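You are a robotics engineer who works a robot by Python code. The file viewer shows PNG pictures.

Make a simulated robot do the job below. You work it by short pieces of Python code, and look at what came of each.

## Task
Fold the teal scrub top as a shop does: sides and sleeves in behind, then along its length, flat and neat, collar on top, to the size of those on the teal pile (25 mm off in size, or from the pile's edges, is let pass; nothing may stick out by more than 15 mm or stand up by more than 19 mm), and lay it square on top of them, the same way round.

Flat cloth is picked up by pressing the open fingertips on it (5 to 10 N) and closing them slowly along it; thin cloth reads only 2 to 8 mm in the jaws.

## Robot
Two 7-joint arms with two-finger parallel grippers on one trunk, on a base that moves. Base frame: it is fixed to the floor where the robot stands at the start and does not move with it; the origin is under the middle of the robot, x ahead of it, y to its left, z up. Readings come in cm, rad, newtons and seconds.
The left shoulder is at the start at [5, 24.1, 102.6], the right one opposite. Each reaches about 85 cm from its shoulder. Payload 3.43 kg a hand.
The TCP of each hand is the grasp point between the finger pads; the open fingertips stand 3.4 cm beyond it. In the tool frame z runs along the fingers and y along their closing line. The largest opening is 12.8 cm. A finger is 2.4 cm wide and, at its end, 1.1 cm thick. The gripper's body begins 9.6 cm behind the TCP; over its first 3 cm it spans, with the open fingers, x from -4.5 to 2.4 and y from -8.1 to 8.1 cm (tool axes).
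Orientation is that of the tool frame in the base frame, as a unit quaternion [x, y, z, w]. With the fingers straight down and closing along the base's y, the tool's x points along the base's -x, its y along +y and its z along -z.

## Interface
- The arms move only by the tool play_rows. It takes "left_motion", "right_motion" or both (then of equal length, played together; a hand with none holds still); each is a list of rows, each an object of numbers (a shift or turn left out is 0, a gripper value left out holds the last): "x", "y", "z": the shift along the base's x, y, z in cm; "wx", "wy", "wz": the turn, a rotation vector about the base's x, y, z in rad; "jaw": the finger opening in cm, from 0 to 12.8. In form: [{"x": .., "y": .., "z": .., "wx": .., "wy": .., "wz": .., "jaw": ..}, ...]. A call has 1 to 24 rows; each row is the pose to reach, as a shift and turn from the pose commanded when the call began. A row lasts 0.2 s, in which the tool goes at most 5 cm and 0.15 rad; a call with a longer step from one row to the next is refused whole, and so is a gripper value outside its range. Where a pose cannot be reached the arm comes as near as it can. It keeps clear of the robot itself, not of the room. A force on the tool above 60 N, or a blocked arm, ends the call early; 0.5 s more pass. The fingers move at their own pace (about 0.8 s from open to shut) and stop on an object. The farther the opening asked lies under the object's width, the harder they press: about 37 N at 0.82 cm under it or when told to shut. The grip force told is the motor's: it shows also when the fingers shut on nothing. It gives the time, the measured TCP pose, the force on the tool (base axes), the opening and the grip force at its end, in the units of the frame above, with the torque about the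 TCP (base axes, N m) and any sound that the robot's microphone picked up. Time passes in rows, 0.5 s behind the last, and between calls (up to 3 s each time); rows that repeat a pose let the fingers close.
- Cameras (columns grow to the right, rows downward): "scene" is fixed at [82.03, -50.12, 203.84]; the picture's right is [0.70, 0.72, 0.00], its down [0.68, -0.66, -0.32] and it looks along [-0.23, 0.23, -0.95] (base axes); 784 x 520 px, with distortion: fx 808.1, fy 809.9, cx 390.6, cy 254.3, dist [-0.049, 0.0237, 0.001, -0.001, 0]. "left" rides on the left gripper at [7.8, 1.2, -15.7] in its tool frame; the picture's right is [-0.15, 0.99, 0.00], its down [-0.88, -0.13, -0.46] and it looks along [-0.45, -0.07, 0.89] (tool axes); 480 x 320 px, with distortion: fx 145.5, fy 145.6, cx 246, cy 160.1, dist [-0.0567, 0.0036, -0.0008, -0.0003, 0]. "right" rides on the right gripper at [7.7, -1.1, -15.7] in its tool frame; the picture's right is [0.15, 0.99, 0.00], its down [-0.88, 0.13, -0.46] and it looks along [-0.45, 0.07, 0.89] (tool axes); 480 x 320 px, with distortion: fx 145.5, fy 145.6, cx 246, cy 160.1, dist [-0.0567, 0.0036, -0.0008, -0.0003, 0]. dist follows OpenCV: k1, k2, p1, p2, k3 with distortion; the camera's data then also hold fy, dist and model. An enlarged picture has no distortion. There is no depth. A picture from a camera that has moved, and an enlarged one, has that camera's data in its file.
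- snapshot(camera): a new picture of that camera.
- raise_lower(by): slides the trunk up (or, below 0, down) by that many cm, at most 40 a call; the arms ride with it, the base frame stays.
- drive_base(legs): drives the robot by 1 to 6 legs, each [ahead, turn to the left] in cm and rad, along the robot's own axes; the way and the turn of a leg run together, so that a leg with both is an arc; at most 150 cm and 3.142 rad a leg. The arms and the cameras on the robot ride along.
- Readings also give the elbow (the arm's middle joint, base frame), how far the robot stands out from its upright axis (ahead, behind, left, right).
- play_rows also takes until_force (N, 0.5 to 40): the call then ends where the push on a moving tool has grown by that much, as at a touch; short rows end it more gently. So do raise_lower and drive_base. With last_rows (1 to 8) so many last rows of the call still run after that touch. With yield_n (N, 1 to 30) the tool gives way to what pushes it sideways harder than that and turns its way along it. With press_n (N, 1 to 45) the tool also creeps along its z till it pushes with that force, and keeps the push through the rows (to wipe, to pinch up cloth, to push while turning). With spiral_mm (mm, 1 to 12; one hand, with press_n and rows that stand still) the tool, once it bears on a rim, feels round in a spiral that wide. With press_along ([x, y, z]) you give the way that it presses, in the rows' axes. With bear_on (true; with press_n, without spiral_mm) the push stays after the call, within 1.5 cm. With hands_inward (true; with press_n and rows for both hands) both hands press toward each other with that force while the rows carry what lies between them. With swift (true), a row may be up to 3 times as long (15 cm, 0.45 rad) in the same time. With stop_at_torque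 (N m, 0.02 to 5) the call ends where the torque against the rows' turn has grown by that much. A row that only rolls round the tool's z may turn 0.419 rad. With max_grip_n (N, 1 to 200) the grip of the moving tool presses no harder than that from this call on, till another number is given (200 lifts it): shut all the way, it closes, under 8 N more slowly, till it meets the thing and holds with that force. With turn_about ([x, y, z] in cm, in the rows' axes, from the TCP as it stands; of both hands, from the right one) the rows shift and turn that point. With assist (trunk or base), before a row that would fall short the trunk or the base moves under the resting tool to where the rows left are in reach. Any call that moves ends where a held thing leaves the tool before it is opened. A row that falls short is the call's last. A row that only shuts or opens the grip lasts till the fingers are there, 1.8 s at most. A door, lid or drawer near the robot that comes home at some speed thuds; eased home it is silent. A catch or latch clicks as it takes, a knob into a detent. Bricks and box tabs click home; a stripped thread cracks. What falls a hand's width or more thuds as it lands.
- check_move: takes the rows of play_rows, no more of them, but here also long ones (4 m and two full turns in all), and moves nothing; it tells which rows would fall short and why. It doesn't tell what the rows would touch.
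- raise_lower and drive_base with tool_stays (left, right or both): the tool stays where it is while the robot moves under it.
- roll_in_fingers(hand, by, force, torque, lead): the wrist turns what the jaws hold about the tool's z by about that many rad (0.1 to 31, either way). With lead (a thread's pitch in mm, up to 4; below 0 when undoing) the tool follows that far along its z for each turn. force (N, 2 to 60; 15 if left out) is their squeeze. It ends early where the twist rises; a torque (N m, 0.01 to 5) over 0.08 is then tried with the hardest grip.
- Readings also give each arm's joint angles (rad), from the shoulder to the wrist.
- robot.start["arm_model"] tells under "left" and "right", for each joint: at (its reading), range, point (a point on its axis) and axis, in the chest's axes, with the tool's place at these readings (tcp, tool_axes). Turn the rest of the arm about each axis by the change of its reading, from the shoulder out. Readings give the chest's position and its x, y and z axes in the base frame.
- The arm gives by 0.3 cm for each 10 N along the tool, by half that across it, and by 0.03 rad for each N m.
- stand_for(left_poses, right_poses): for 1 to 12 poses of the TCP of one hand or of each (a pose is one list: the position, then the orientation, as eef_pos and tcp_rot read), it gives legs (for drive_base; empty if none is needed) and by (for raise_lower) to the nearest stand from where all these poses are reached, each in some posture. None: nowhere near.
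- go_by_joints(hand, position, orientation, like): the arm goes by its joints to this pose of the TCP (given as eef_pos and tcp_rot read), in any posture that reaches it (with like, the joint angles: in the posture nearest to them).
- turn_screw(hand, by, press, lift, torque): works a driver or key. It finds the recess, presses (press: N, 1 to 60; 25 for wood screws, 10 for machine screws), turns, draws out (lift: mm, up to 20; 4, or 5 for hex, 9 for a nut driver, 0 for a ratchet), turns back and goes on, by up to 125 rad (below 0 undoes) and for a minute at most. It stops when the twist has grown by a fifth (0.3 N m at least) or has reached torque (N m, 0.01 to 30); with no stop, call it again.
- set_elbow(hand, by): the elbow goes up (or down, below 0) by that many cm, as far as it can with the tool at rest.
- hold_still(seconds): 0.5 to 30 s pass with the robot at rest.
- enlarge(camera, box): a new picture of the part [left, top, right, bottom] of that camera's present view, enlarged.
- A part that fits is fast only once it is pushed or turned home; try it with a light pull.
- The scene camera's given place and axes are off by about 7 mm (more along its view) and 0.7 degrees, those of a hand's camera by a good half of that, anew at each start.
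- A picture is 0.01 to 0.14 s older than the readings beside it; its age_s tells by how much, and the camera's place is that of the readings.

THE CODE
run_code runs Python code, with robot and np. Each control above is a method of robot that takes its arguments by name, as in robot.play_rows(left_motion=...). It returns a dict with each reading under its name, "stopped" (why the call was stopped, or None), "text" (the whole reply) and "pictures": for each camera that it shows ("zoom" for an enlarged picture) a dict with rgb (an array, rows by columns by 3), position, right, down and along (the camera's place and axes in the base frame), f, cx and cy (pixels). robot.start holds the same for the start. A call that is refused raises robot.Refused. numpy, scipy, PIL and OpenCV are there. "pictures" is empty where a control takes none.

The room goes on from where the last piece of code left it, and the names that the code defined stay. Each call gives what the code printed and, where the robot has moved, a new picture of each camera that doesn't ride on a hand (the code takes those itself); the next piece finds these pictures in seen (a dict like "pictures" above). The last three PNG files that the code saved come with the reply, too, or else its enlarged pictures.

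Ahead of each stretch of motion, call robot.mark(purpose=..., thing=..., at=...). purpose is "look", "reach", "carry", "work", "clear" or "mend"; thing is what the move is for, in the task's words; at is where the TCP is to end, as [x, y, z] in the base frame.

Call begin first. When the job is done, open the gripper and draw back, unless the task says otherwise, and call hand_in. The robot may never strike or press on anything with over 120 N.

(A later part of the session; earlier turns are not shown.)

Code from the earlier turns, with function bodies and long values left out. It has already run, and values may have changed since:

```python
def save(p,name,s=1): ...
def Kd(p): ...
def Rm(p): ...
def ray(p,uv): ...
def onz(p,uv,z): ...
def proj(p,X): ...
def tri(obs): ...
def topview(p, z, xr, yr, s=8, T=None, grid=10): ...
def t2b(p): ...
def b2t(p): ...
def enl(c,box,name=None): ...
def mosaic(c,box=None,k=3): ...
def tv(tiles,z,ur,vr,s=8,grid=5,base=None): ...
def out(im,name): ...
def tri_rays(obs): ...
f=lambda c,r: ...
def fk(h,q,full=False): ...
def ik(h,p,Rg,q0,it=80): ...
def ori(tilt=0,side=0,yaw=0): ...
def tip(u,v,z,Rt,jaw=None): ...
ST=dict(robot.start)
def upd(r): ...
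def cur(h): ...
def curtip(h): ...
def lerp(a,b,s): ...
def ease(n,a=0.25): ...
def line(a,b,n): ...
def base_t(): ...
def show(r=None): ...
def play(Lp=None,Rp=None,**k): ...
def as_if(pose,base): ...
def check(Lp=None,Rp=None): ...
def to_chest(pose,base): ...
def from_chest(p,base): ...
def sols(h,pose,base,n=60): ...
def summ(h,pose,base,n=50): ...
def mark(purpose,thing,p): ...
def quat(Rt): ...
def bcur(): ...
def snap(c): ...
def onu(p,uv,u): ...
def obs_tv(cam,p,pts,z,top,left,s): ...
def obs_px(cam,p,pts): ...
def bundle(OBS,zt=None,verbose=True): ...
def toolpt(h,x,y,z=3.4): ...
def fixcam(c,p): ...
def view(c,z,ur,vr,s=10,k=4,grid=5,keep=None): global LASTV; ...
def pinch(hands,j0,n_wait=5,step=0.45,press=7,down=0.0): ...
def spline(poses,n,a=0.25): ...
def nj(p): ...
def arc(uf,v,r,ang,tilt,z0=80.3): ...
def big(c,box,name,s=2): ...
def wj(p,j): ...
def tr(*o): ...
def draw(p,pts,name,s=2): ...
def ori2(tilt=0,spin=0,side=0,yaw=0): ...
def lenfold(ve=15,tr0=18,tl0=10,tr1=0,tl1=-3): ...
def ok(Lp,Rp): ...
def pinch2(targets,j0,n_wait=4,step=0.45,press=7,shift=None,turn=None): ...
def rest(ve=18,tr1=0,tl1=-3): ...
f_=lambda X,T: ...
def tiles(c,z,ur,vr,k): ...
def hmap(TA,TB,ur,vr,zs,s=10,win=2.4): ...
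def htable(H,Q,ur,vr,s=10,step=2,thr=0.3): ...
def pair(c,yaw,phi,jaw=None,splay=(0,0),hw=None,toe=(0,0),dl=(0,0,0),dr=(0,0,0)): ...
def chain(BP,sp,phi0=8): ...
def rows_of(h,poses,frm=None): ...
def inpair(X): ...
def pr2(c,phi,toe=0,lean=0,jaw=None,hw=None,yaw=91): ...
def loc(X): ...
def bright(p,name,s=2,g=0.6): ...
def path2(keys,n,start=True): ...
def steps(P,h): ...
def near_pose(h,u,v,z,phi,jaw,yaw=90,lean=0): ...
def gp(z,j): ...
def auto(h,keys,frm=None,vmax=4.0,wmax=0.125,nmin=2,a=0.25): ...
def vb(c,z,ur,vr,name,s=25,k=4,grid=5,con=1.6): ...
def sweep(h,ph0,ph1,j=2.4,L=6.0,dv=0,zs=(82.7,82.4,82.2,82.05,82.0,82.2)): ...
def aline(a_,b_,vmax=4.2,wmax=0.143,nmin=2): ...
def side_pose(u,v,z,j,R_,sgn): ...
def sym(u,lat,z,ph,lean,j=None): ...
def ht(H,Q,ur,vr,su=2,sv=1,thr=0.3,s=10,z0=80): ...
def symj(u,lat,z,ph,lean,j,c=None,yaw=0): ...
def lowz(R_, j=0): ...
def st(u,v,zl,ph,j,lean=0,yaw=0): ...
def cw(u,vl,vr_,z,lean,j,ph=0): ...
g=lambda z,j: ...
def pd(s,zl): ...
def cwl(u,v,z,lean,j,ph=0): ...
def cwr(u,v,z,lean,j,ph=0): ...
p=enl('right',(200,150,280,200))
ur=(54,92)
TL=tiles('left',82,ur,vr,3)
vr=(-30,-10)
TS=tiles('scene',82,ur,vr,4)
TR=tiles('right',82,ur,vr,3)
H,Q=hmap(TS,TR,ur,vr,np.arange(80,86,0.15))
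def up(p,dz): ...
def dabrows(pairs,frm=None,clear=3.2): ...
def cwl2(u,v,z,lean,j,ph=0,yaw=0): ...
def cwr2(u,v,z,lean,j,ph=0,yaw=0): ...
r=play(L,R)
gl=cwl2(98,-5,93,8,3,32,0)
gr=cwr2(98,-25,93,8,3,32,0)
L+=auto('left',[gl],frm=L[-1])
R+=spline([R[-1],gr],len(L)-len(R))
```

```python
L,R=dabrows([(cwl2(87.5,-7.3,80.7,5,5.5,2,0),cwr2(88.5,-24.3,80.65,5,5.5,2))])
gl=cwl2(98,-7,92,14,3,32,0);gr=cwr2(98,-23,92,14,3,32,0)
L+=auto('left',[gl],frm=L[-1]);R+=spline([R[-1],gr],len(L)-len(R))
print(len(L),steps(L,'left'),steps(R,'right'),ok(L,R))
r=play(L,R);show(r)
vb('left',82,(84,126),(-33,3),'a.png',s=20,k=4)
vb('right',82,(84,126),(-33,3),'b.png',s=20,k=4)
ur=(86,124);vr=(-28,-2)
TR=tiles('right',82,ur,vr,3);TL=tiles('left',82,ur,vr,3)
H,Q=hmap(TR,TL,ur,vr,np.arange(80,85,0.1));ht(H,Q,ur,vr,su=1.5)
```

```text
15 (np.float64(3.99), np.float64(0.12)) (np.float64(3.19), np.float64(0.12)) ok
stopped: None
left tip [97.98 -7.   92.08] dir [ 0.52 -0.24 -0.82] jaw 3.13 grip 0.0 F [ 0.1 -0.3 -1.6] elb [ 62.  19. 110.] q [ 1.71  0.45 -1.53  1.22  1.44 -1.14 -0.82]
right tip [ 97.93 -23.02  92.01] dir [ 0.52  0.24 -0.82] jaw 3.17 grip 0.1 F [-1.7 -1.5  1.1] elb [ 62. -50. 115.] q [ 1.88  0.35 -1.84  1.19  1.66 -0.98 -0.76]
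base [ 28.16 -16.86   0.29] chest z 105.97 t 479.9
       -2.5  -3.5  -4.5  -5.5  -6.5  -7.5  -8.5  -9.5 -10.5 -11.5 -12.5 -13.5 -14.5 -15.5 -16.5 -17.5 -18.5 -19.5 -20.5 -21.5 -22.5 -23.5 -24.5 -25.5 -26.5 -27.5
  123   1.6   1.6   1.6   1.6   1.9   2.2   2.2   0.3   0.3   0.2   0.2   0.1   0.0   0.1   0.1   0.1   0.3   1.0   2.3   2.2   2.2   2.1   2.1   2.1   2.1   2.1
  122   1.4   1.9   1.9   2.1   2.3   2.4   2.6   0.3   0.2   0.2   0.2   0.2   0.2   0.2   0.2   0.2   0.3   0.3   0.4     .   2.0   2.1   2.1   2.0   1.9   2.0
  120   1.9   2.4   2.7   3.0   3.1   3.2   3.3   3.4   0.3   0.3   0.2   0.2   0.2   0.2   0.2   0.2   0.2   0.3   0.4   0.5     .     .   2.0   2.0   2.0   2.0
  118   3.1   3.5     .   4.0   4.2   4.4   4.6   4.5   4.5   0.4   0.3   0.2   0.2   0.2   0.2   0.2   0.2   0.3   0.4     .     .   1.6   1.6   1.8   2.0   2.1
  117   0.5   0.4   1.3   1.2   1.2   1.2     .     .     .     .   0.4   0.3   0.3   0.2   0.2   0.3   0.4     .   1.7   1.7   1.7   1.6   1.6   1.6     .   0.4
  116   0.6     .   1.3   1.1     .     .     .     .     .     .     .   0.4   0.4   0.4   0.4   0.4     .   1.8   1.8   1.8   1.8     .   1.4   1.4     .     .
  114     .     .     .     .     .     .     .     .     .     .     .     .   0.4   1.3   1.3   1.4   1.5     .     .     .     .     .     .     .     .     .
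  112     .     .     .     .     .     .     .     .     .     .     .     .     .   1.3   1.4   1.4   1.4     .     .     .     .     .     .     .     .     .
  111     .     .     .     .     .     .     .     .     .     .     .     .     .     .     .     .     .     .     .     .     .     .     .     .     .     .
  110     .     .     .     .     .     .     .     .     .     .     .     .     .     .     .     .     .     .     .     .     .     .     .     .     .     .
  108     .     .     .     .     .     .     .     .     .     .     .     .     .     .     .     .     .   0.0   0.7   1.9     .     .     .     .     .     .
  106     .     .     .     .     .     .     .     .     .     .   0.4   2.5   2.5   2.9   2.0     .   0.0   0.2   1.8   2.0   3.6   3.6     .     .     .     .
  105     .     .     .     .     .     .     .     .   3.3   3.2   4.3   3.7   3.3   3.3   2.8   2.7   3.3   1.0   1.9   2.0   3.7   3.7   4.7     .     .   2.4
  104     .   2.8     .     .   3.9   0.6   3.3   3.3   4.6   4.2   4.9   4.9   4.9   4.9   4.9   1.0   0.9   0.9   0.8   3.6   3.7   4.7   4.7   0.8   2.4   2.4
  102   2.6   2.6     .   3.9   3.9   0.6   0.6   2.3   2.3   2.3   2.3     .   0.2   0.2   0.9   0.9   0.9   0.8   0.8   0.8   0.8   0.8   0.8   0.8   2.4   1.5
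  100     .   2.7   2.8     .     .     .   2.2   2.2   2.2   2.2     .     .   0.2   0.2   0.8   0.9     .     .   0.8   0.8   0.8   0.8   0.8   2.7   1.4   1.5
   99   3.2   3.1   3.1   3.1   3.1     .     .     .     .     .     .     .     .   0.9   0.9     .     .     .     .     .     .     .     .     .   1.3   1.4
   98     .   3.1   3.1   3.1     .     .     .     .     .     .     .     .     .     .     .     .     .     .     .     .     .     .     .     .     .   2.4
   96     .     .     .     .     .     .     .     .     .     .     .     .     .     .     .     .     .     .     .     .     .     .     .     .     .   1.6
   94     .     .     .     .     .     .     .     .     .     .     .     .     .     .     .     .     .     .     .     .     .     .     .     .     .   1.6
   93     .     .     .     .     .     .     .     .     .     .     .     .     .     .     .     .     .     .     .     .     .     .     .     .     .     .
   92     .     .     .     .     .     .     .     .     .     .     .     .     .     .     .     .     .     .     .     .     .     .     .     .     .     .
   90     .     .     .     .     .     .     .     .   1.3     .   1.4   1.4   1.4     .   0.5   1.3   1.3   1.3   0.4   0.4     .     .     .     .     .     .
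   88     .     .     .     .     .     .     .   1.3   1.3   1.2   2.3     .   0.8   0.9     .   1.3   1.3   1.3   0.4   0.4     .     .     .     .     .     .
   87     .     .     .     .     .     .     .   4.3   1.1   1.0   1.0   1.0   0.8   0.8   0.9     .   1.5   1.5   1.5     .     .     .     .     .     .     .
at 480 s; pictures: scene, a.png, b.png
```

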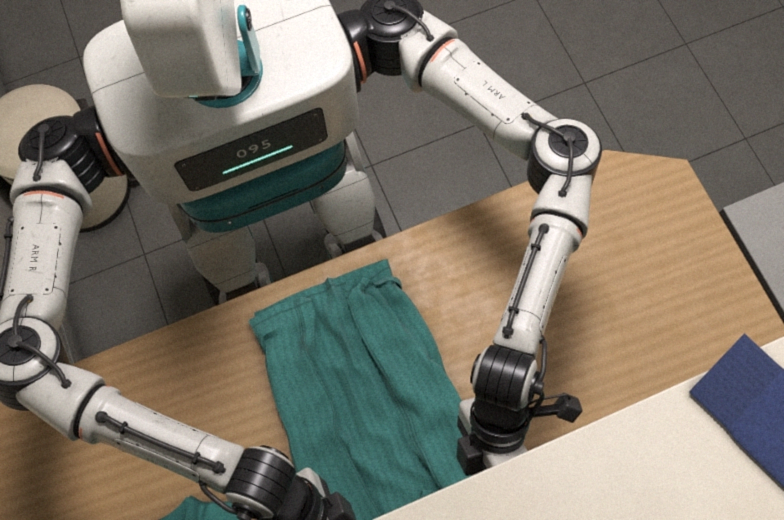

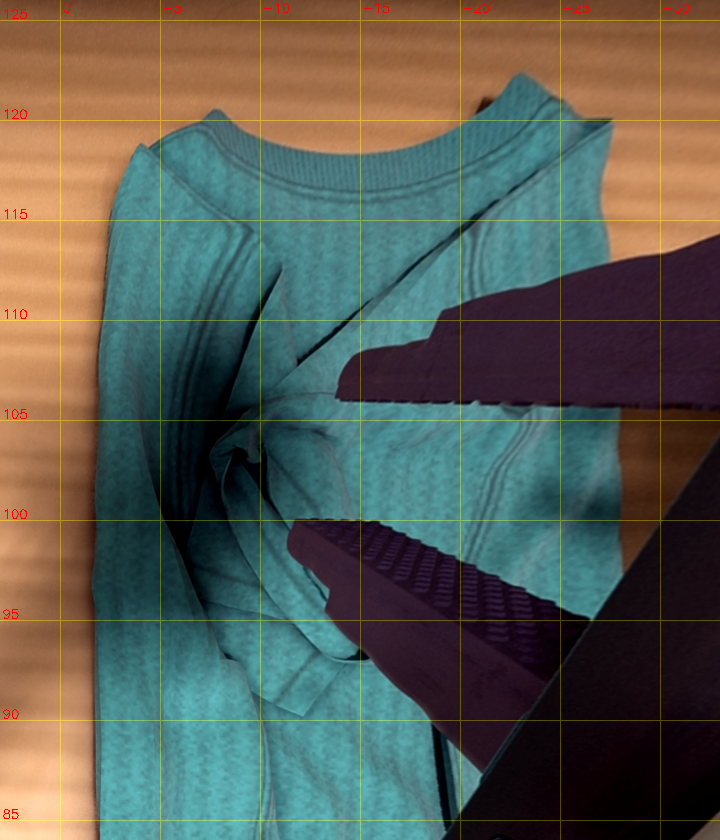

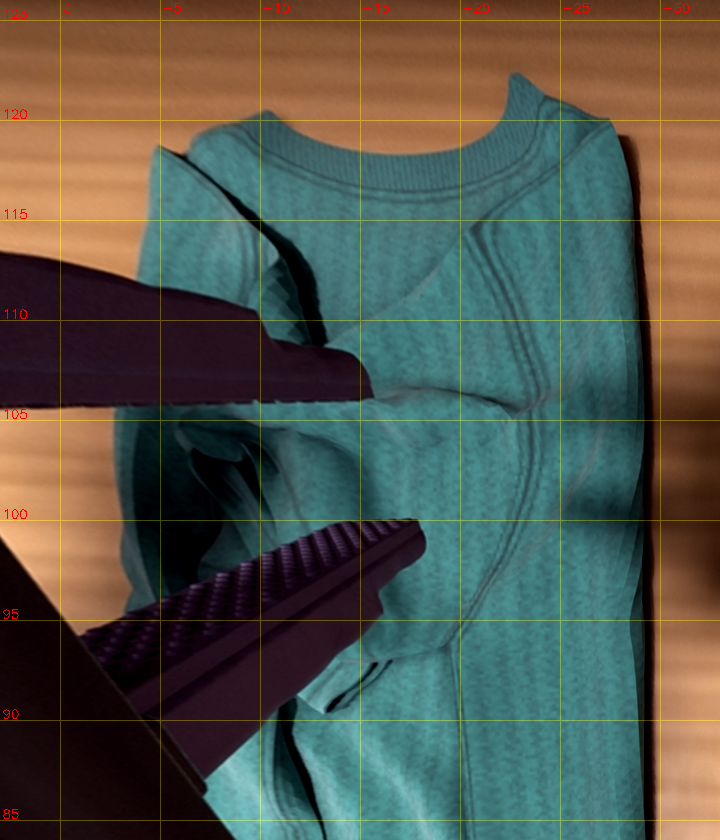

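```python
pl=enl('left',(180,100,380,215));bright(pl,'a.png',s=2,g=0.75)
pr=enl('right',(110,100,310,215));bright(pr,'b.png',s=2,g=0.75)
print(pl['rgb'].shape)
```

```text
(320, 480, 3)
at 480 s; pictures: a.png, b.png
```

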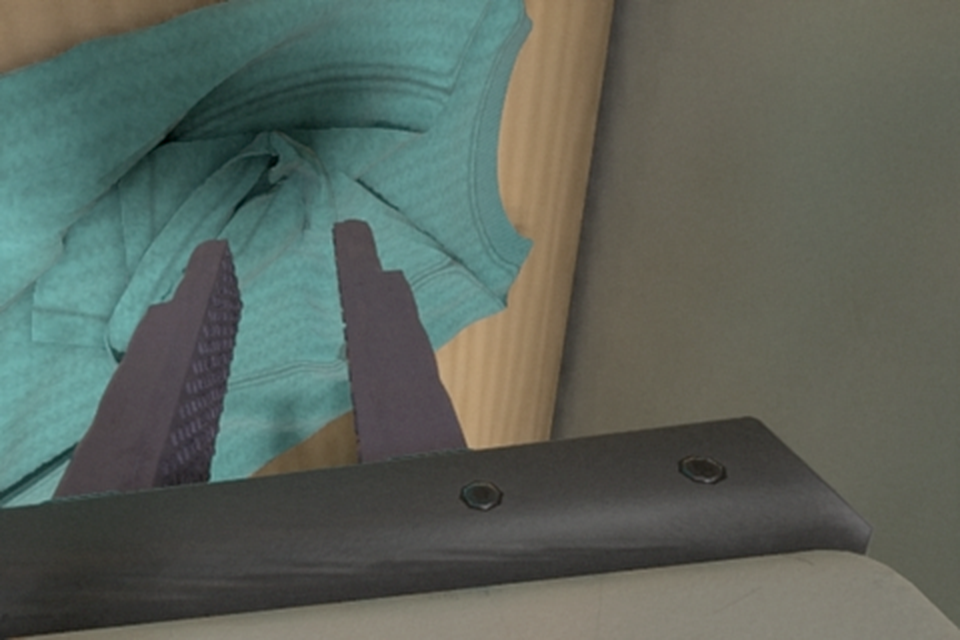

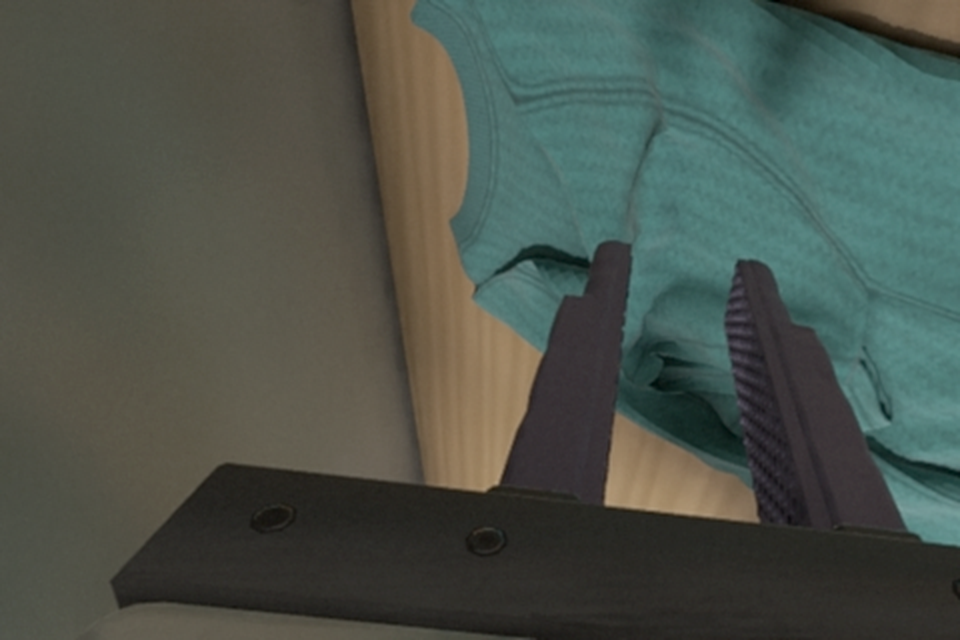

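```python
def dabp(h,u,v,z,ph,lean=6,j=0.0):
    Rt=ori2(-lean,-180,-ph,90) if h=='left' else ori2(lean,0,-ph,90)
    c=np.cos(np.radians(ph))*(j/2+1.1)
    return tip(u+c,v,z+lowz(Rt,j)-0.08,Rt,j)
pairs=[(dabp('left',98.5,-4.8,80.6,30),dabp('right',100.5,-14.2,80.85,30,8)),
       (dabp('left',106.5,-4.9,80.6,40),dabp('right',105.0,-14.2,80.9,38,8)),
       (dabp('left',103.6,-8.8,81.2,38),dabp('right',105.3,-19.5,80.75,38))]
mark('work','sleeves of the teal scrub top',(103.6,-8.8,84.5))
L,R=dabrows(pairs,clear=3.6)
print(len(L),steps(L,'left'),steps(R,'right'),ok(L[:24],R[:24]))
```

```text
23 (np.float64(3.71), np.float64(0.087)) (np.float64(3.51), np.float64(0.07)) ok
at 480 s; pictures: scene
```

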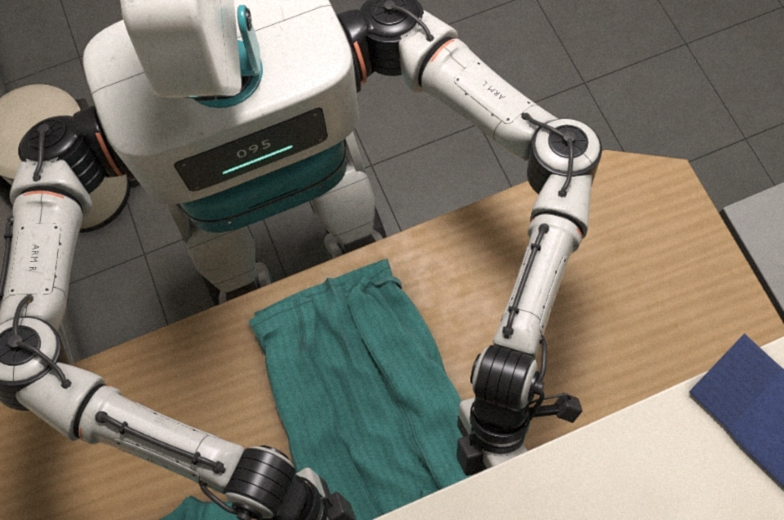

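```python
r=play(L,R);show(r)
gl=cwl2(86,-6,92,12,3,22,0);gr=cwr2(86,-24,92,12,3,22,0)
mark('reach','hem of the teal scrub top',(57,-4.5,84))
L=auto('left',[up(nj(cur('left')),2.0),gl]);R=spline([cur('right'),up(nj(cur('right')),2.0),gr],len(L))
r=play(L,R);show(r)
vb('left',81.5,(84,126),(-33,3),'a.png',s=20,k=4)
vb('right',81.5,(84,126),(-33,3),'b.png',s=20,k=4)
ur=(92,124);vr=(-29,-1)
TR=tiles('right',82,ur,vr,4);TL=tiles('left',82,ur,vr,4)
H,Q=hmap(TR,TL,ur,vr,np.arange(80,85,0.1));ht(H,Q,ur,vr,su=1.5)
```

```text
stopped: None
left tip [104.47  -8.89  85.46] dir [ 0.61 -0.11 -0.78] jaw 0.0 grip 28.5 F [ 1.3  0.2 -0.6] elb [ 64.  12. 107.] q [ 1.61  0.21 -1.63  0.92  1.25 -0.98 -0.78]
right tip [106.27 -19.43  85.  ] dir [ 0.61  0.11 -0.78] jaw 0.0 grip 27.3 F [-1.3 -1.   0.9] elb [ 64. -38. 108.] q [ 1.67 -0.04 -1.9   0.58  1.57 -0.88 -0.88]
base [ 28.16 -16.86   0.29] chest z 105.96 t 485.0
stopped: None
left tip [85.97 -5.97 92.04] dir [ 0.37 -0.2  -0.91] jaw 3.0 grip 0.0 F [ 1.6 -0.  -1.3] elb [ 59.  24. 112.] q [ 1.79  0.62 -1.54  1.62  1.54 -1.34 -0.59]
right tip [ 85.88 -24.01  92.03] dir [ 0.37  0.2  -0.91] jaw 3.0 grip 0.0 F [-0.3 -0.2 -0.2] elb [ 59. -54. 118.] q [ 2.04  0.5  -1.88  1.59  1.75 -1.13 -0.53]
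base [ 28.16 -16.86   0.29] chest z 105.88 t 489.2
       -1.5  -2.5  -3.5  -4.5  -5.5  -6.5  -7.5  -8.5  -9.5 -10.5 -11.5 -12.5 -13.5 -14.5 -15.5 -16.5 -17.5 -18.5 -19.5 -20.5 -21.5 -22.5 -23.5 -24.5 -25.5 -26.5 -27.5 -28.5
  123   1.4   1.4   1.4   2.5   2.5   2.5   2.4   2.3   2.2   2.2   0.3   0.3   0.4   0.4   0.9   0.9   0.3   2.0   3.9   3.9   3.9   3.9   2.7   2.6   2.2   1.9   1.9   2.2
  122   2.5   2.6   2.6   2.6   2.7   2.8   2.8   2.8   2.8   0.3   0.3   0.3   0.4   0.4   0.3   0.2   0.2   0.3   4.9   4.8   4.5   3.9   3.9   2.1   2.0   1.9   1.9   2.0
  120   2.5   2.9   3.1   3.4   3.4   3.6   3.6   3.6   3.6   3.6   0.4   0.4   0.4   0.4   0.2   0.2   0.2   0.2   0.3   0.4   4.9   4.9   4.9   2.0   2.0   2.0   2.1   0.0
  118   2.9   3.5   3.9   4.1   4.1   4.2   4.3   4.3   4.3   4.3   0.5   0.4   0.3   0.2   0.2   0.2   0.2   0.3   0.3   0.4   2.7     .   1.6   1.7   1.8   2.1   0.8   0.8
  117   2.5   4.4   4.7   4.8   4.8   4.9   4.9   4.9   4.9   4.9   4.9   0.4   0.4   0.3   0.3   0.3   0.3   0.4     .     .   2.8     .   1.6   1.7   1.6     .   0.8   0.8
  116   3.2   0.7     .   1.3   1.1   4.9     .     .     .     .     .     .   0.5   0.5   0.5   0.5   0.4     .   1.9   1.9   1.9   1.9     .   1.5   1.4     .   0.9   0.9
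  114   0.8   0.8   0.0   1.3   1.1   1.0     .     .     .     .     .     .   0.4   0.5   1.3   1.3   1.4     .   1.9   1.9   1.9     .   1.3   1.2   2.9     .     .   0.9
  112   0.8   0.8     .   2.1   2.9   0.8   0.8     .     .     .     .     .     .   1.3   1.4   1.4   1.4   1.7     .     .   1.0   1.0   1.0   1.1   1.1     .     .   1.0
  111   0.8   0.8     .     .   0.8   0.8   0.8     .     .     .     .     .     .     .   1.4   1.4   1.4   0.0   0.9   0.9   0.9   1.0   1.0   1.0   1.0     .   1.0   1.0
  110   0.8   0.8   1.8   0.8   0.8   0.8   0.8   2.4   2.4     .     .     .     .     .   0.3   0.2   0.9   0.9   0.9   1.0   1.0   1.0   1.0   1.0     .   3.3   0.0   0.0
  108   0.9   0.9   0.8   0.8   0.8   0.8     .     .     .     .     .   1.9   1.9     .   1.1   1.8   1.8   2.6   2.6     .   0.9   0.9   0.9   0.9     .   3.2     .   0.0
  106   0.9   0.9   0.9     .     .   1.2   3.9   3.9     .     .     .     .     .   1.9   1.9   1.5   1.5   1.9   2.0   4.6     .     .     .     .   2.1     .     .     .
  105   0.3     .     .     .     .   4.9   4.9   1.0   2.8   2.8   2.7   2.4   2.3   2.1   2.0   1.5   1.4   1.3   1.3   2.0   1.9   1.9   1.9   1.9   2.0   2.2     .     .
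  104     .     .     .     .   4.9   4.9   4.9     .   2.8   2.7   2.7   2.4   2.3     .     .   1.0   1.0   0.1   0.9   0.9     .     .     .     .     .     .     .   1.1
  102   0.7     .     .   1.7     .     .   2.3   2.0   2.0   2.0   2.1   2.2     .     .   1.6   0.1   1.0   0.9   0.9   0.9   0.9   0.9   0.9   0.9     .     .     .     .
  100   0.7     .     .   1.7   1.6   1.6     .     .   2.1   2.1   2.2   2.3   2.3   1.7   1.7   0.2   1.0   0.9   0.9   0.9   0.9   0.9   0.9     .   3.4     .     .     .
   99   0.8     .     .   1.6   1.6   1.6   1.5   4.7   0.4   0.3   2.4   2.4   2.3   3.6   1.7   1.7   1.7   0.9   0.9   0.9   0.9   0.9     .     .     .     .     .     .
   98     .     .     .   1.6   1.6   1.6   1.6   4.8   4.9   4.9   4.9   2.3   2.3   2.3     .     .     .   0.9   0.9   0.9     .     .     .     .     .     .     .     .
   96     .     .     .     .     .     .     .   4.9   4.9   4.9     .   2.3   2.2   3.1     .     .     .     .     .     .     .     .     .     .     .     .     .     .
   94   3.8     .     .     .     .     .     .     .     .     .     .   0.8   0.8   0.5     .     .     .     .     .     .     .     .     .     .     .     .   4.3   4.3
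   93   3.2   3.2     .     .     .     .     .     .     .     .     .     .   0.0   0.0   0.0     .     .     .     .     .     .     .     .     .     .     .   4.2   2.2
at 489 s; pictures: scene, a.png, b.png
```

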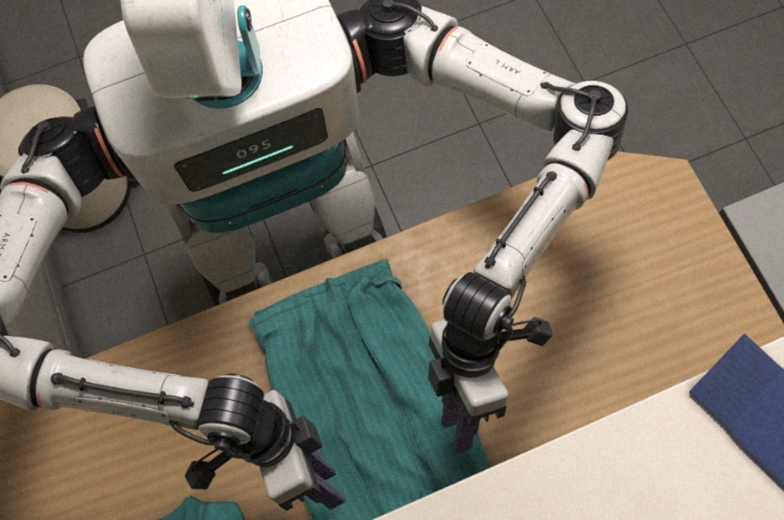

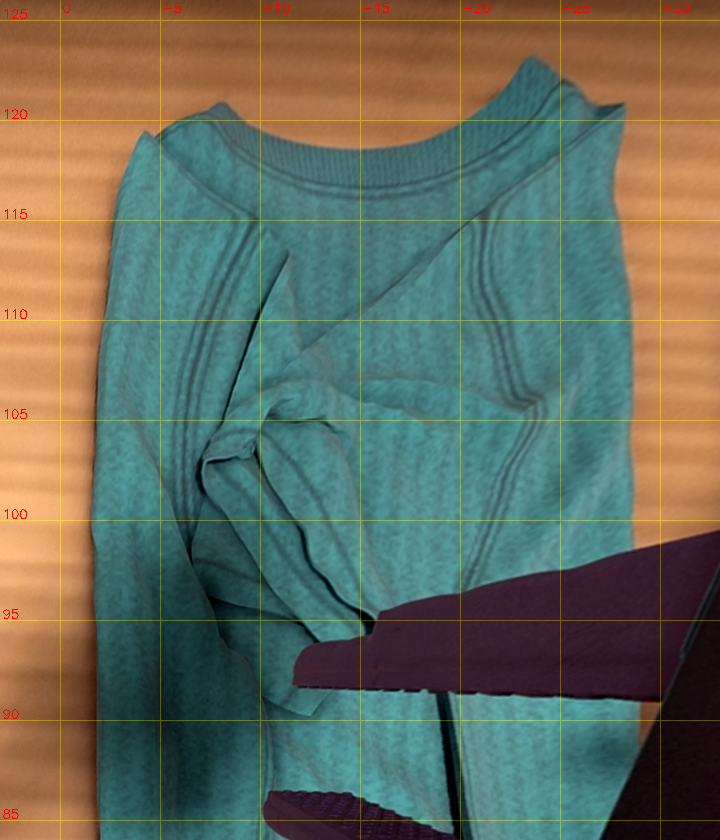

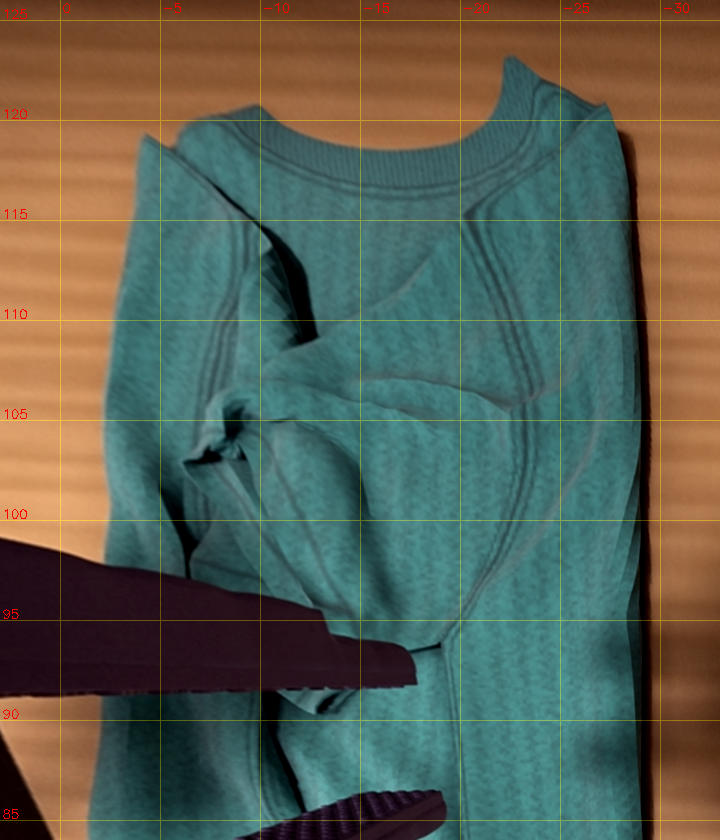

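```python
print([ (k,v) for k,v in ST.items() if 'stand' in k or 'out' in k])
vb('scene',2,(-60,55),(-90,40),'a.png',s=7,k=2,grid=10,con=1.2)
def sc(u,z,ph,j,hw=8,c=-15.5,toe=0,lean=0): return pr2((u,c,z),ph,toe,lean,j,hw,90)
for bu in (6,9,12,15):
    res=[]
    for (u,z,ph) in ((48,78,55),(51.4,80.5,55),(44,100,25),(38,108,20),(55,110,30),(78,84,40),(86,83.5,45)):
        a,b=sc(u,z,ph,6 if z<81 else 0.5)
        a=as_if(a,(bu,-16.86,0.29));b=as_if(b,(bu,-16.86,0.29))
        res.append(ok([a],[b]))
    print(bu,res)
```

```text
[('stands out', [60.0, 28.0, 47.0, 44.0]), ("left joints allow a turn about the tool's z of", [2.269, -3.491]), ("right joints allow a turn about the tool's z of", [3.84, -2.443]), ('right hand out of reach, approached as far as the arm can', 'row 6 (row 6: joint 4 at its end (1 is at the shoulder); short by 0.5 cm and 0.0 rad)')]
6 ['ok', 'ok', 'ok', 'ok', 'ok', 'ok', 'ok']
9 ['ok', 'ok', 'ok', "r:row 1 (row 1: the arm would meet the robot's body; short by 1.9", 'ok', 'ok', 'ok']
12 ["l:row 1 (row 1: joint 4 at its end; short by 7.6;r:row 1 (row 1: the arm would meet the robot's body; short by 3.5", 'l:row 1 (row 1: joint 4 at its end; short by 3.6', 'ok', "r:row 1 (row 1: the arm would meet the robot's body; short by 5.3", 'ok', 'ok', 'ok']
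15 ['l:row 1 (row 1: joint 4 at its end; short by 10.9;r:row 1 (row 1: joint 4 at its end; short by 7.7', 'l:row 1 (row 1: joint 4 at its end; short by 7.3;r:row 1 (row 1: joint 4 at its end; short by 3.9', "r:row 1 (row 1: the arm would meet the robot's body; short by 0.8", "r:row 1 (row 1: the arm would meet the robot's body; short by 8.2", 'ok', 'ok', 'ok']
at 489 s; pictures: scene, a.png
```

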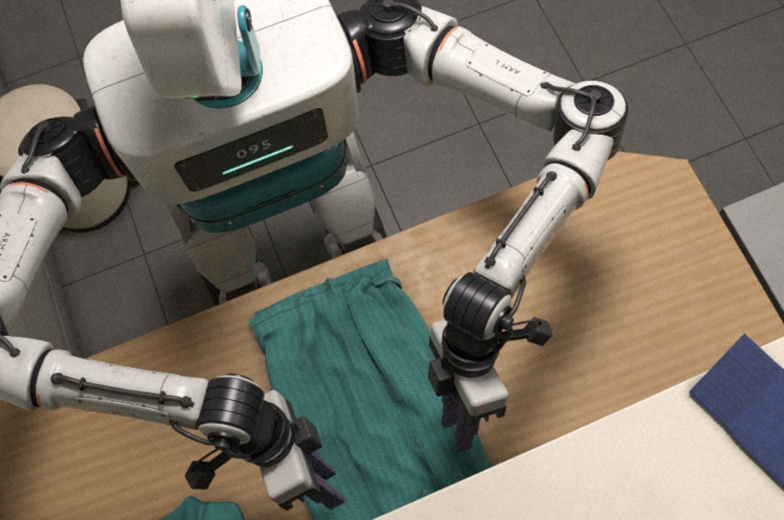

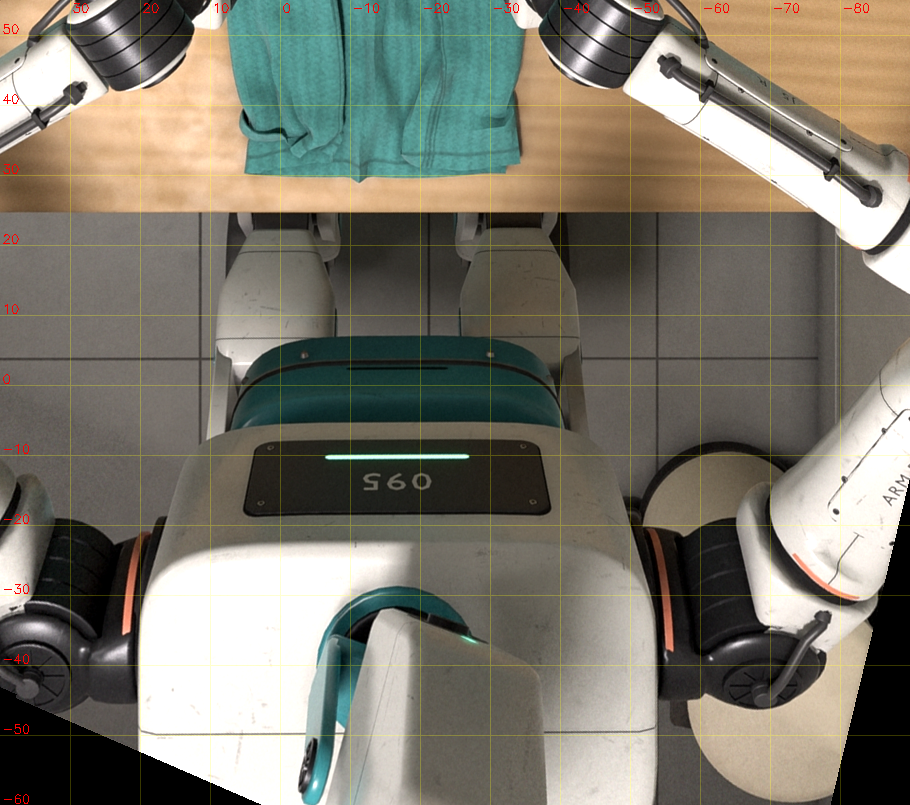

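```python
print(robot.start.get('stands out'), [k for k in robot.start.keys()])
p=robot.start['pictures']['scene'];bright(p,'a.png',s=1.5,g=0.8)
p=enl('scene',(0,60,260,260));bright(p,'b.png',s=1.2,g=0.6)
p=enl('right',(330,100,480,320));bright(p,'c.png',s=2,g=0.6)
```

```text
[49.0, 28.0, 34.0, 55.0] ['stopped', 'text', 'clock', 'left_eef_pos', 'left_tcp_rot', 'left_force', 'left_moment', 'left_grip_width', 'left_finger_force', 'left_joint angles', 'left_elbow', 'right_eef_pos', 'right_tcp_rot', 'right_force', 'right_moment', 'right_grip_width', 'right_finger_force', 'right_joint angles', 'right_elbow', 'trunk travel left (down, up)', 'robot x, y, heading', 'stands out', 'chest position', 'chest axes', 'pictures', 'arm_model']
at 489 s; pictures: a.png, b.png, c.png
```

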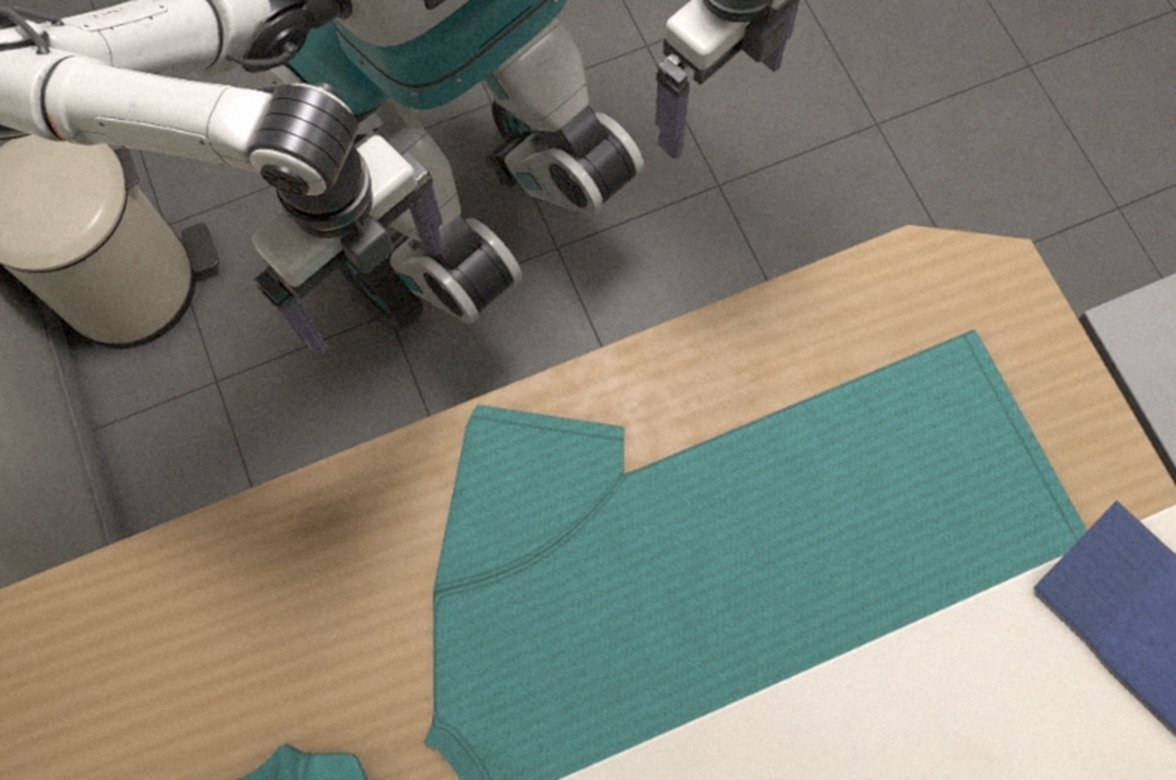

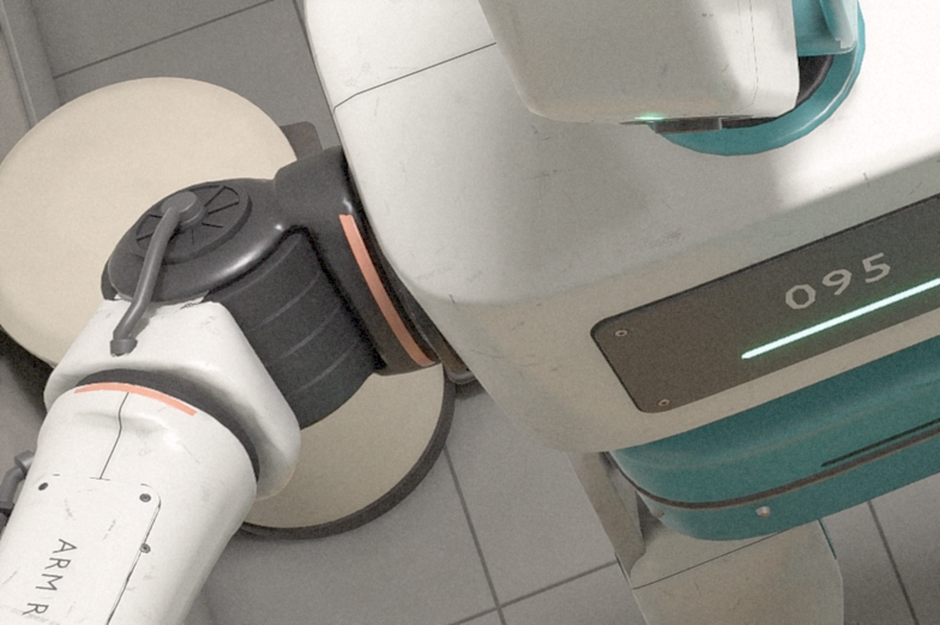

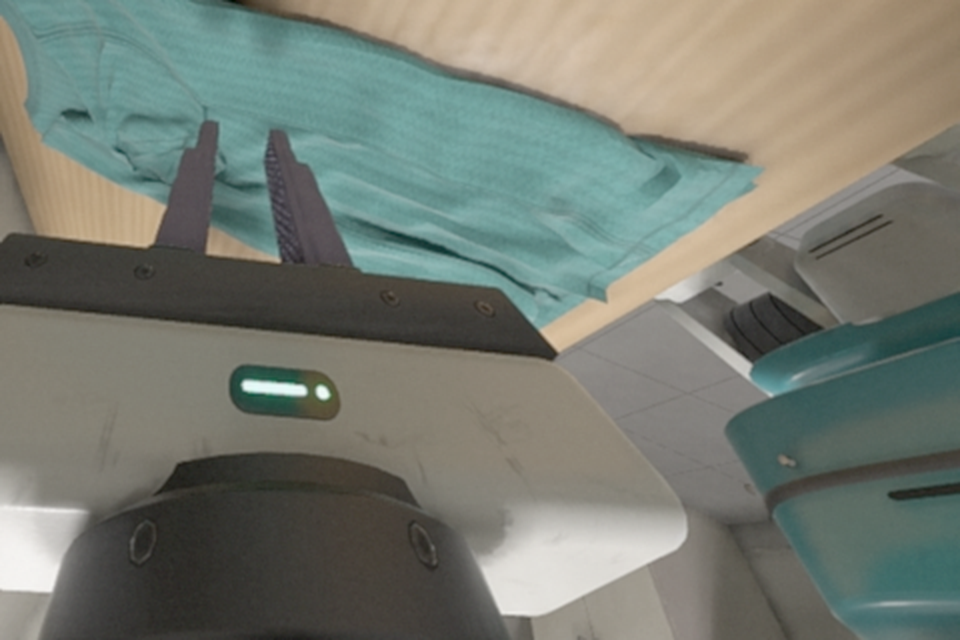

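```python
mark('reach','hem of the teal scrub top',(66.5,-7,84.1))
r=upd(robot.drive_base(legs=[[-22,0]]));show(r)
gl=cwl2(66.5,-7.2,80.8,4,5.5,0,0);gr=cwr2(66.5,-23.5,80.8,4,5.5,0,0)
L=auto('left',[up(gl,3),gl]);R=spline([cur('right'),up(gr,3),gr],len(L))
print(len(L),steps(L,'left'),steps(R,'right'),ok(L,R))
r=play(L,R);show(r)
mark('work','teal scrub top',(58.2,-7.2,84.1))
a,b=nj(cur('left')),nj(cur('right'))
def sh(p,d): return (p[0]+np.array(d,float),p[1],p[2])
L=[a]*4+line(a,sh(a,(-8.3,0,0)),9);R=[b]*4+line(b,sh(b,(-8.3,0,0)),9)
r=play(L,R,press_n=5,press_along=[0,0,-1]);show(r)
vb('scene',81,(42,92),(-38,8),'a.png',s=20,k=4)
bright(snap('left'),'b.png',g=0.85);bright(snap('right'),'c.png',g=0.85)
```

```text
stopped: None
left tip [64.05 -5.86 92.01] dir [ 0.37 -0.2  -0.91] jaw 3.0 grip 0.1 F [ 0.8  0.7 -0.8] elb [ 37.  24. 112.] q [ 1.79  0.62 -1.54  1.62  1.54 -1.34 -0.59]
right tip [ 64.08 -23.92  91.99] dir [ 0.36  0.2  -0.91] jaw 3.0 grip 0.0 F [-0.1 -0.5  0.1] elb [ 37. -54. 118.] q [ 2.03  0.49 -1.88  1.58  1.75 -1.13 -0.53]
base [  6.21 -16.86   0.29] chest z 105.88 t 491.3
11 (np.float64(2.33), np.float64(0.121)) (np.float64(2.27), np.float64(0.119)) ok
stopped: None
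left tip [66.44 -7.18 80.86] dir [ 0.   -0.07 -1.  ] jaw 5.5 grip 0.0 F [ 1.1 -0.8 -0.4] elb [ 42.  12. 107.] q [ 1.61  0.21 -1.59  0.88  1.67 -1.54 -0.91]
right tip [ 66.39 -23.47  80.86] dir [-0.    0.07 -1.  ] jaw 5.5 grip 0.0 F [-1.2 -0.8  2.6] elb [ 42. -43. 110.] q [ 1.74  0.12 -1.9   0.83  1.96 -1.42 -0.9 ]
base [  6.16 -16.86   0.29] chest z 105.86 t 493.7
stopped: None
left tip [58.27 -7.24 80.55] dir [ 0.01 -0.07 -1.  ] jaw 5.49 grip 0.1 F [ 3.4 -0.2  5.3] elb [ 40.  19. 107.] q [ 1.6   0.44 -1.57  1.42  1.63 -1.53 -0.59]
right tip [ 58.29 -23.49  80.63] dir [ 0.    0.07 -1.  ] jaw 5.47 grip 0.0 F [ 0.6 -0.7  4.3] elb [ 40. -49. 112.] q [ 1.82  0.33 -1.89  1.38  1.89 -1.32 -0.59]
base [  6.16 -16.86   0.29] chest z 105.86 t 496.7
at 497 s; pictures: scene, a.png, b.png, c.png
```

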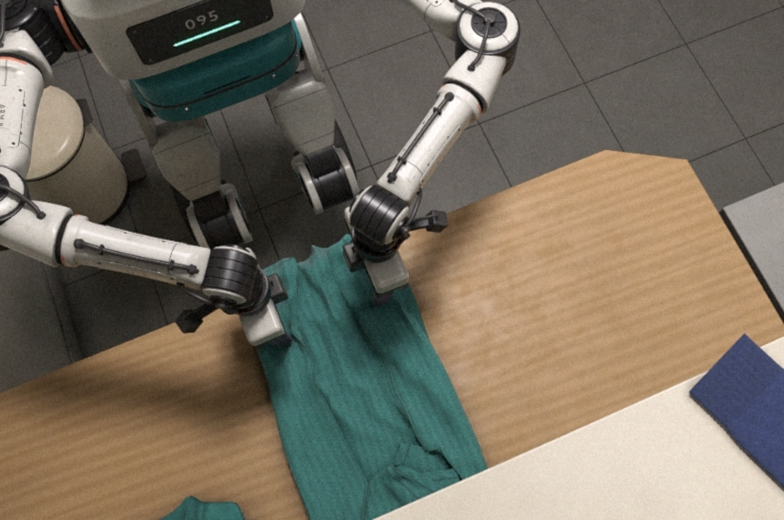

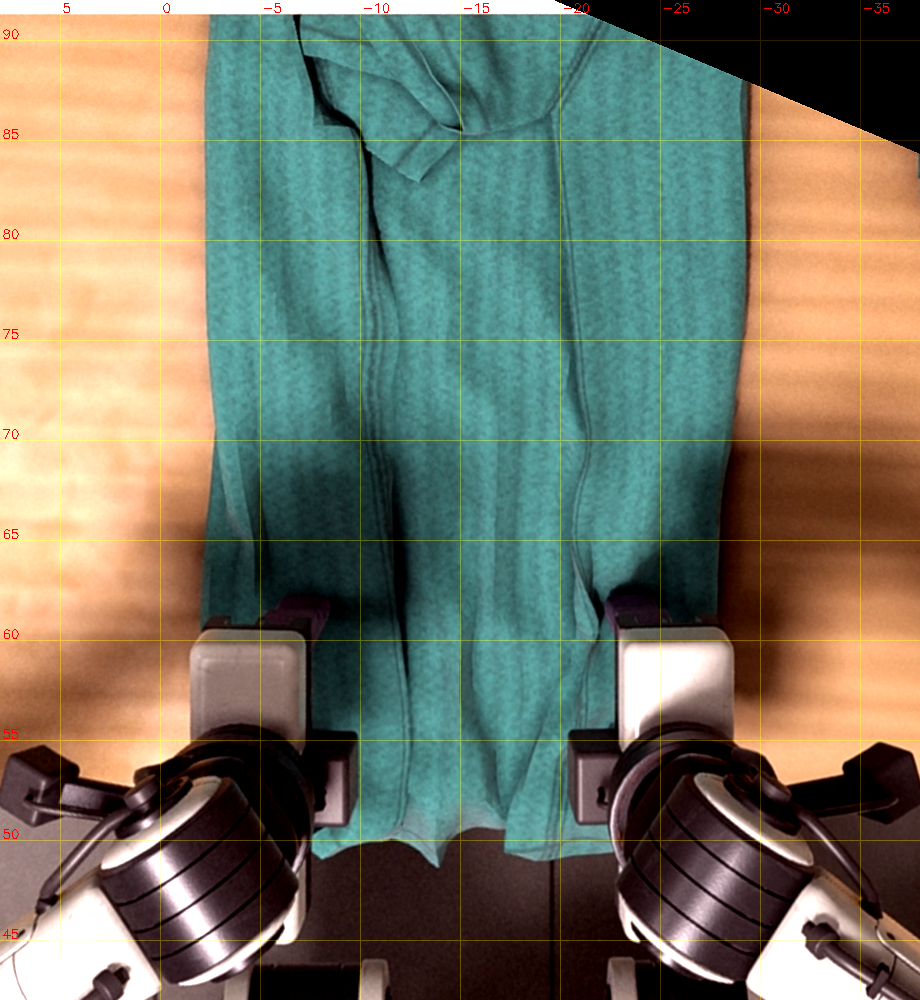

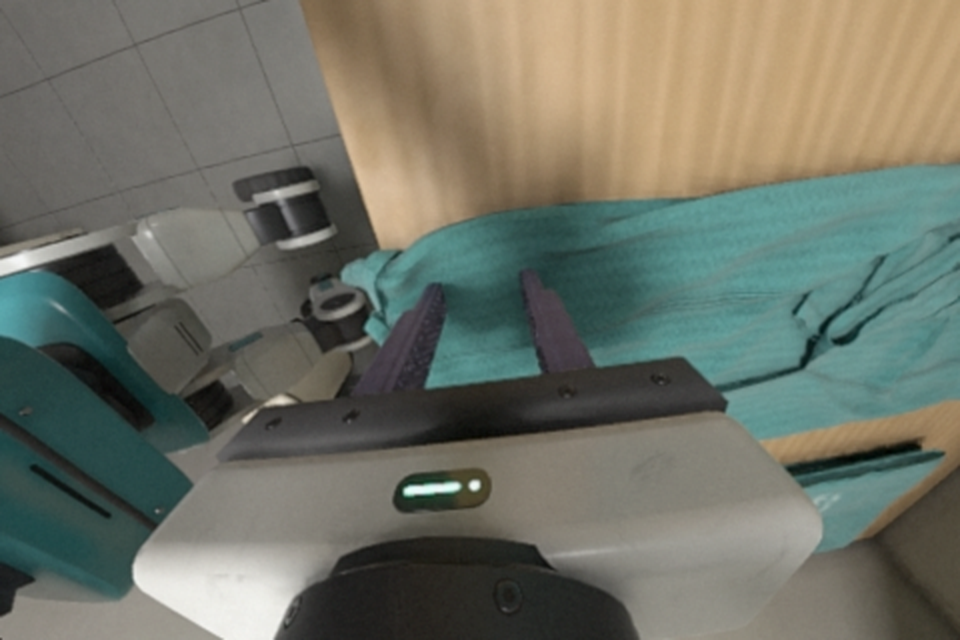

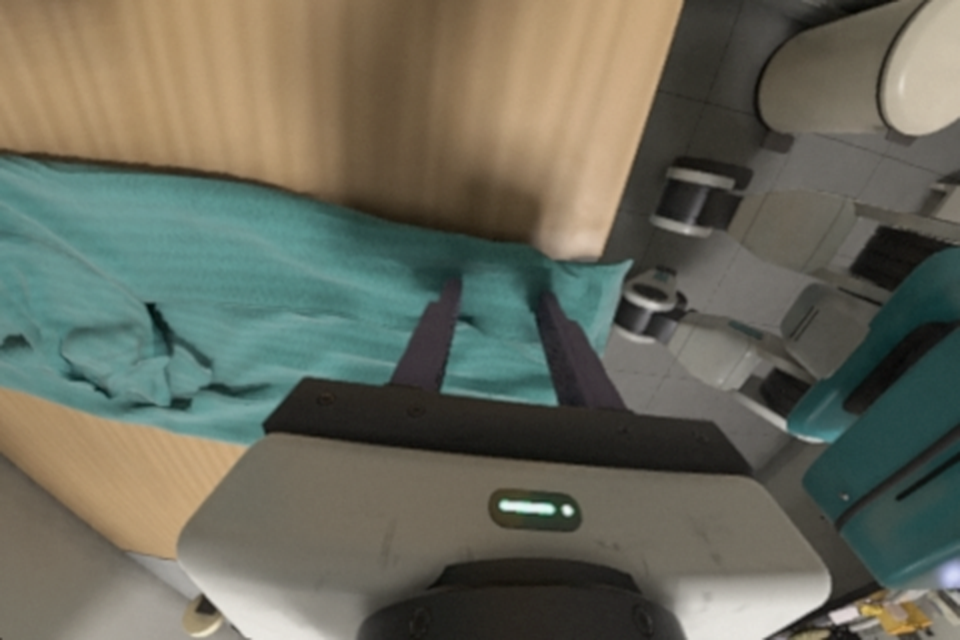

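```python
mark('reach','hem of the teal scrub top',(48.5,-7.5,82.3))
VL,VR=-7.3,-23.6
gl=near_pose('left',44,VL,76.5,55,10);gr=near_pose('right',44,VR,76.5,55,10)
kl=[up(cur('left'),3.5),cwl2(52,VL,86,2,8,25),gl];kr=[up(cur('right'),3.5),cwr2(52,VR,86,2,8,25),gr]
L=auto('left',kl);R=spline([cur('right')]+kr,len(L))
print(len(L),steps(L,'left'),steps(R,'right'),ok(L,R))
def ftips(p):
    t=p[0]+3.4*p[1][:,2];y=p[1][:,1]*np.sign(p[1][0,1]);return (t-y*p[2]/2).round(1),(t+y*p[2]/2).round(1)
for p in L: print(*ftips(p))
```

```text
18 (np.float64(2.26), np.float64(0.124)) (np.float64(2.27), np.float64(0.125)) l:row 16, 17, 18 (row 16: joint 4 at its end; short by 0.7
[55.5 -7.2 80.7] [61.  -7.2 80.7]
[55.5 -7.2 81. ] [61.  -7.2 81. ]
[55.5 -7.2 81.5] [61.  -7.2 81.5]
[55.5 -7.2 82.2] [61.  -7.2 82.2]
[55.5 -7.2 82.9] [61.  -7.2 82.9]
[55.5 -7.2 83.6] [61.  -7.2 83.6]
[55.4 -7.2 84.2] [61.  -7.2 84.2]
[54.3 -7.2 84.6] [60.5 -7.3 85. ]
[52.5 -7.3 84.8] [59.2 -7.3 85.9]
[50.5 -7.3 84.7] [57.5 -7.3 86.8]
[48.8 -7.3 84.4] [56.  -7.3 87.5]
[47.5 -7.3 83.8] [54.7 -7.3 87.9]
[46.4 -7.3 82.5] [53.5 -7.3 87.6]
[45.4 -7.3 80.7] [52.2 -7.3 86.9]
[44.7 -7.3 79.1] [51.2 -7.3 86.1]
[44.3 -7.3 77.7] [50.4 -7.3 85.4]
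[44.1 -7.3 76.9] [50.  -7.3 84.9]
[44.  -7.3 76.5] [49.7 -7.3 84.7]
at 497 s; pictures: scene
```

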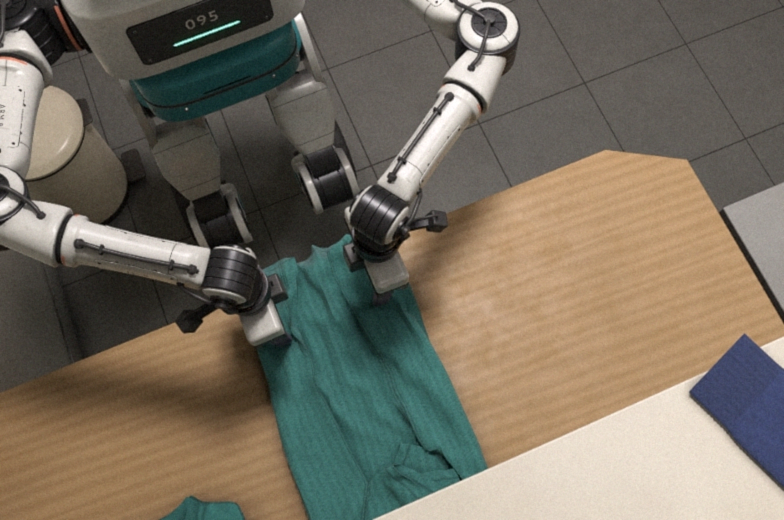

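```python
gl=near_pose('left',45,VL,76.5,47,10);gr=near_pose('right',45,VR,76.5,47,10)
kl=[up(cur('left'),3.5),cwl2(51,VL,86,2,8,22),gl];kr=[up(cur('right'),3.5),cwr2(51,VR,86,2,8,22),gr]
L=auto('left',kl,wmax=0.14);R=spline([cur('right')]+kr,len(L))
s=ok(L,R);print(len(L),steps(L,'left'),steps(R,'right'),s)
if s=='ok':
    r=play(L,R);show(r)
    vb('scene',80,(42,92),(-38,8),'a.png',s=20,k=4)
    bright(enl('left',(150,90,350,223)),'b.png',g=0.75);bright(enl('right',(140,90,340,223)),'c.png',g=0.75)
```

```text
15 (np.float64(3.04), np.float64(0.131)) (np.float64(3.05), np.float64(0.132)) ok
stopped: None
left tip [48.41 -7.22 79.85] dir [ 0.73  0.   -0.69] jaw 10.0 grip 0.0 F [ 1.6 -0.  -0.7] elb [ 39.  20. 106.] q [ 1.6   0.47 -1.93  2.46  0.58 -1.72  0.49]
right tip [ 48.23 -23.58  79.96] dir [ 0.73 -0.   -0.69] jaw 10.02 grip 0.1 F [-0.5 -0.6  0.8] elb [ 40. -45. 117.] q [ 1.97  0.17 -2.18  2.4   0.8  -1.48  0.84]
base [  6.16 -16.86   0.29] chest z 105.82 t 501.1
at 501 s; pictures: scene, a.png, b.png, c.png
```

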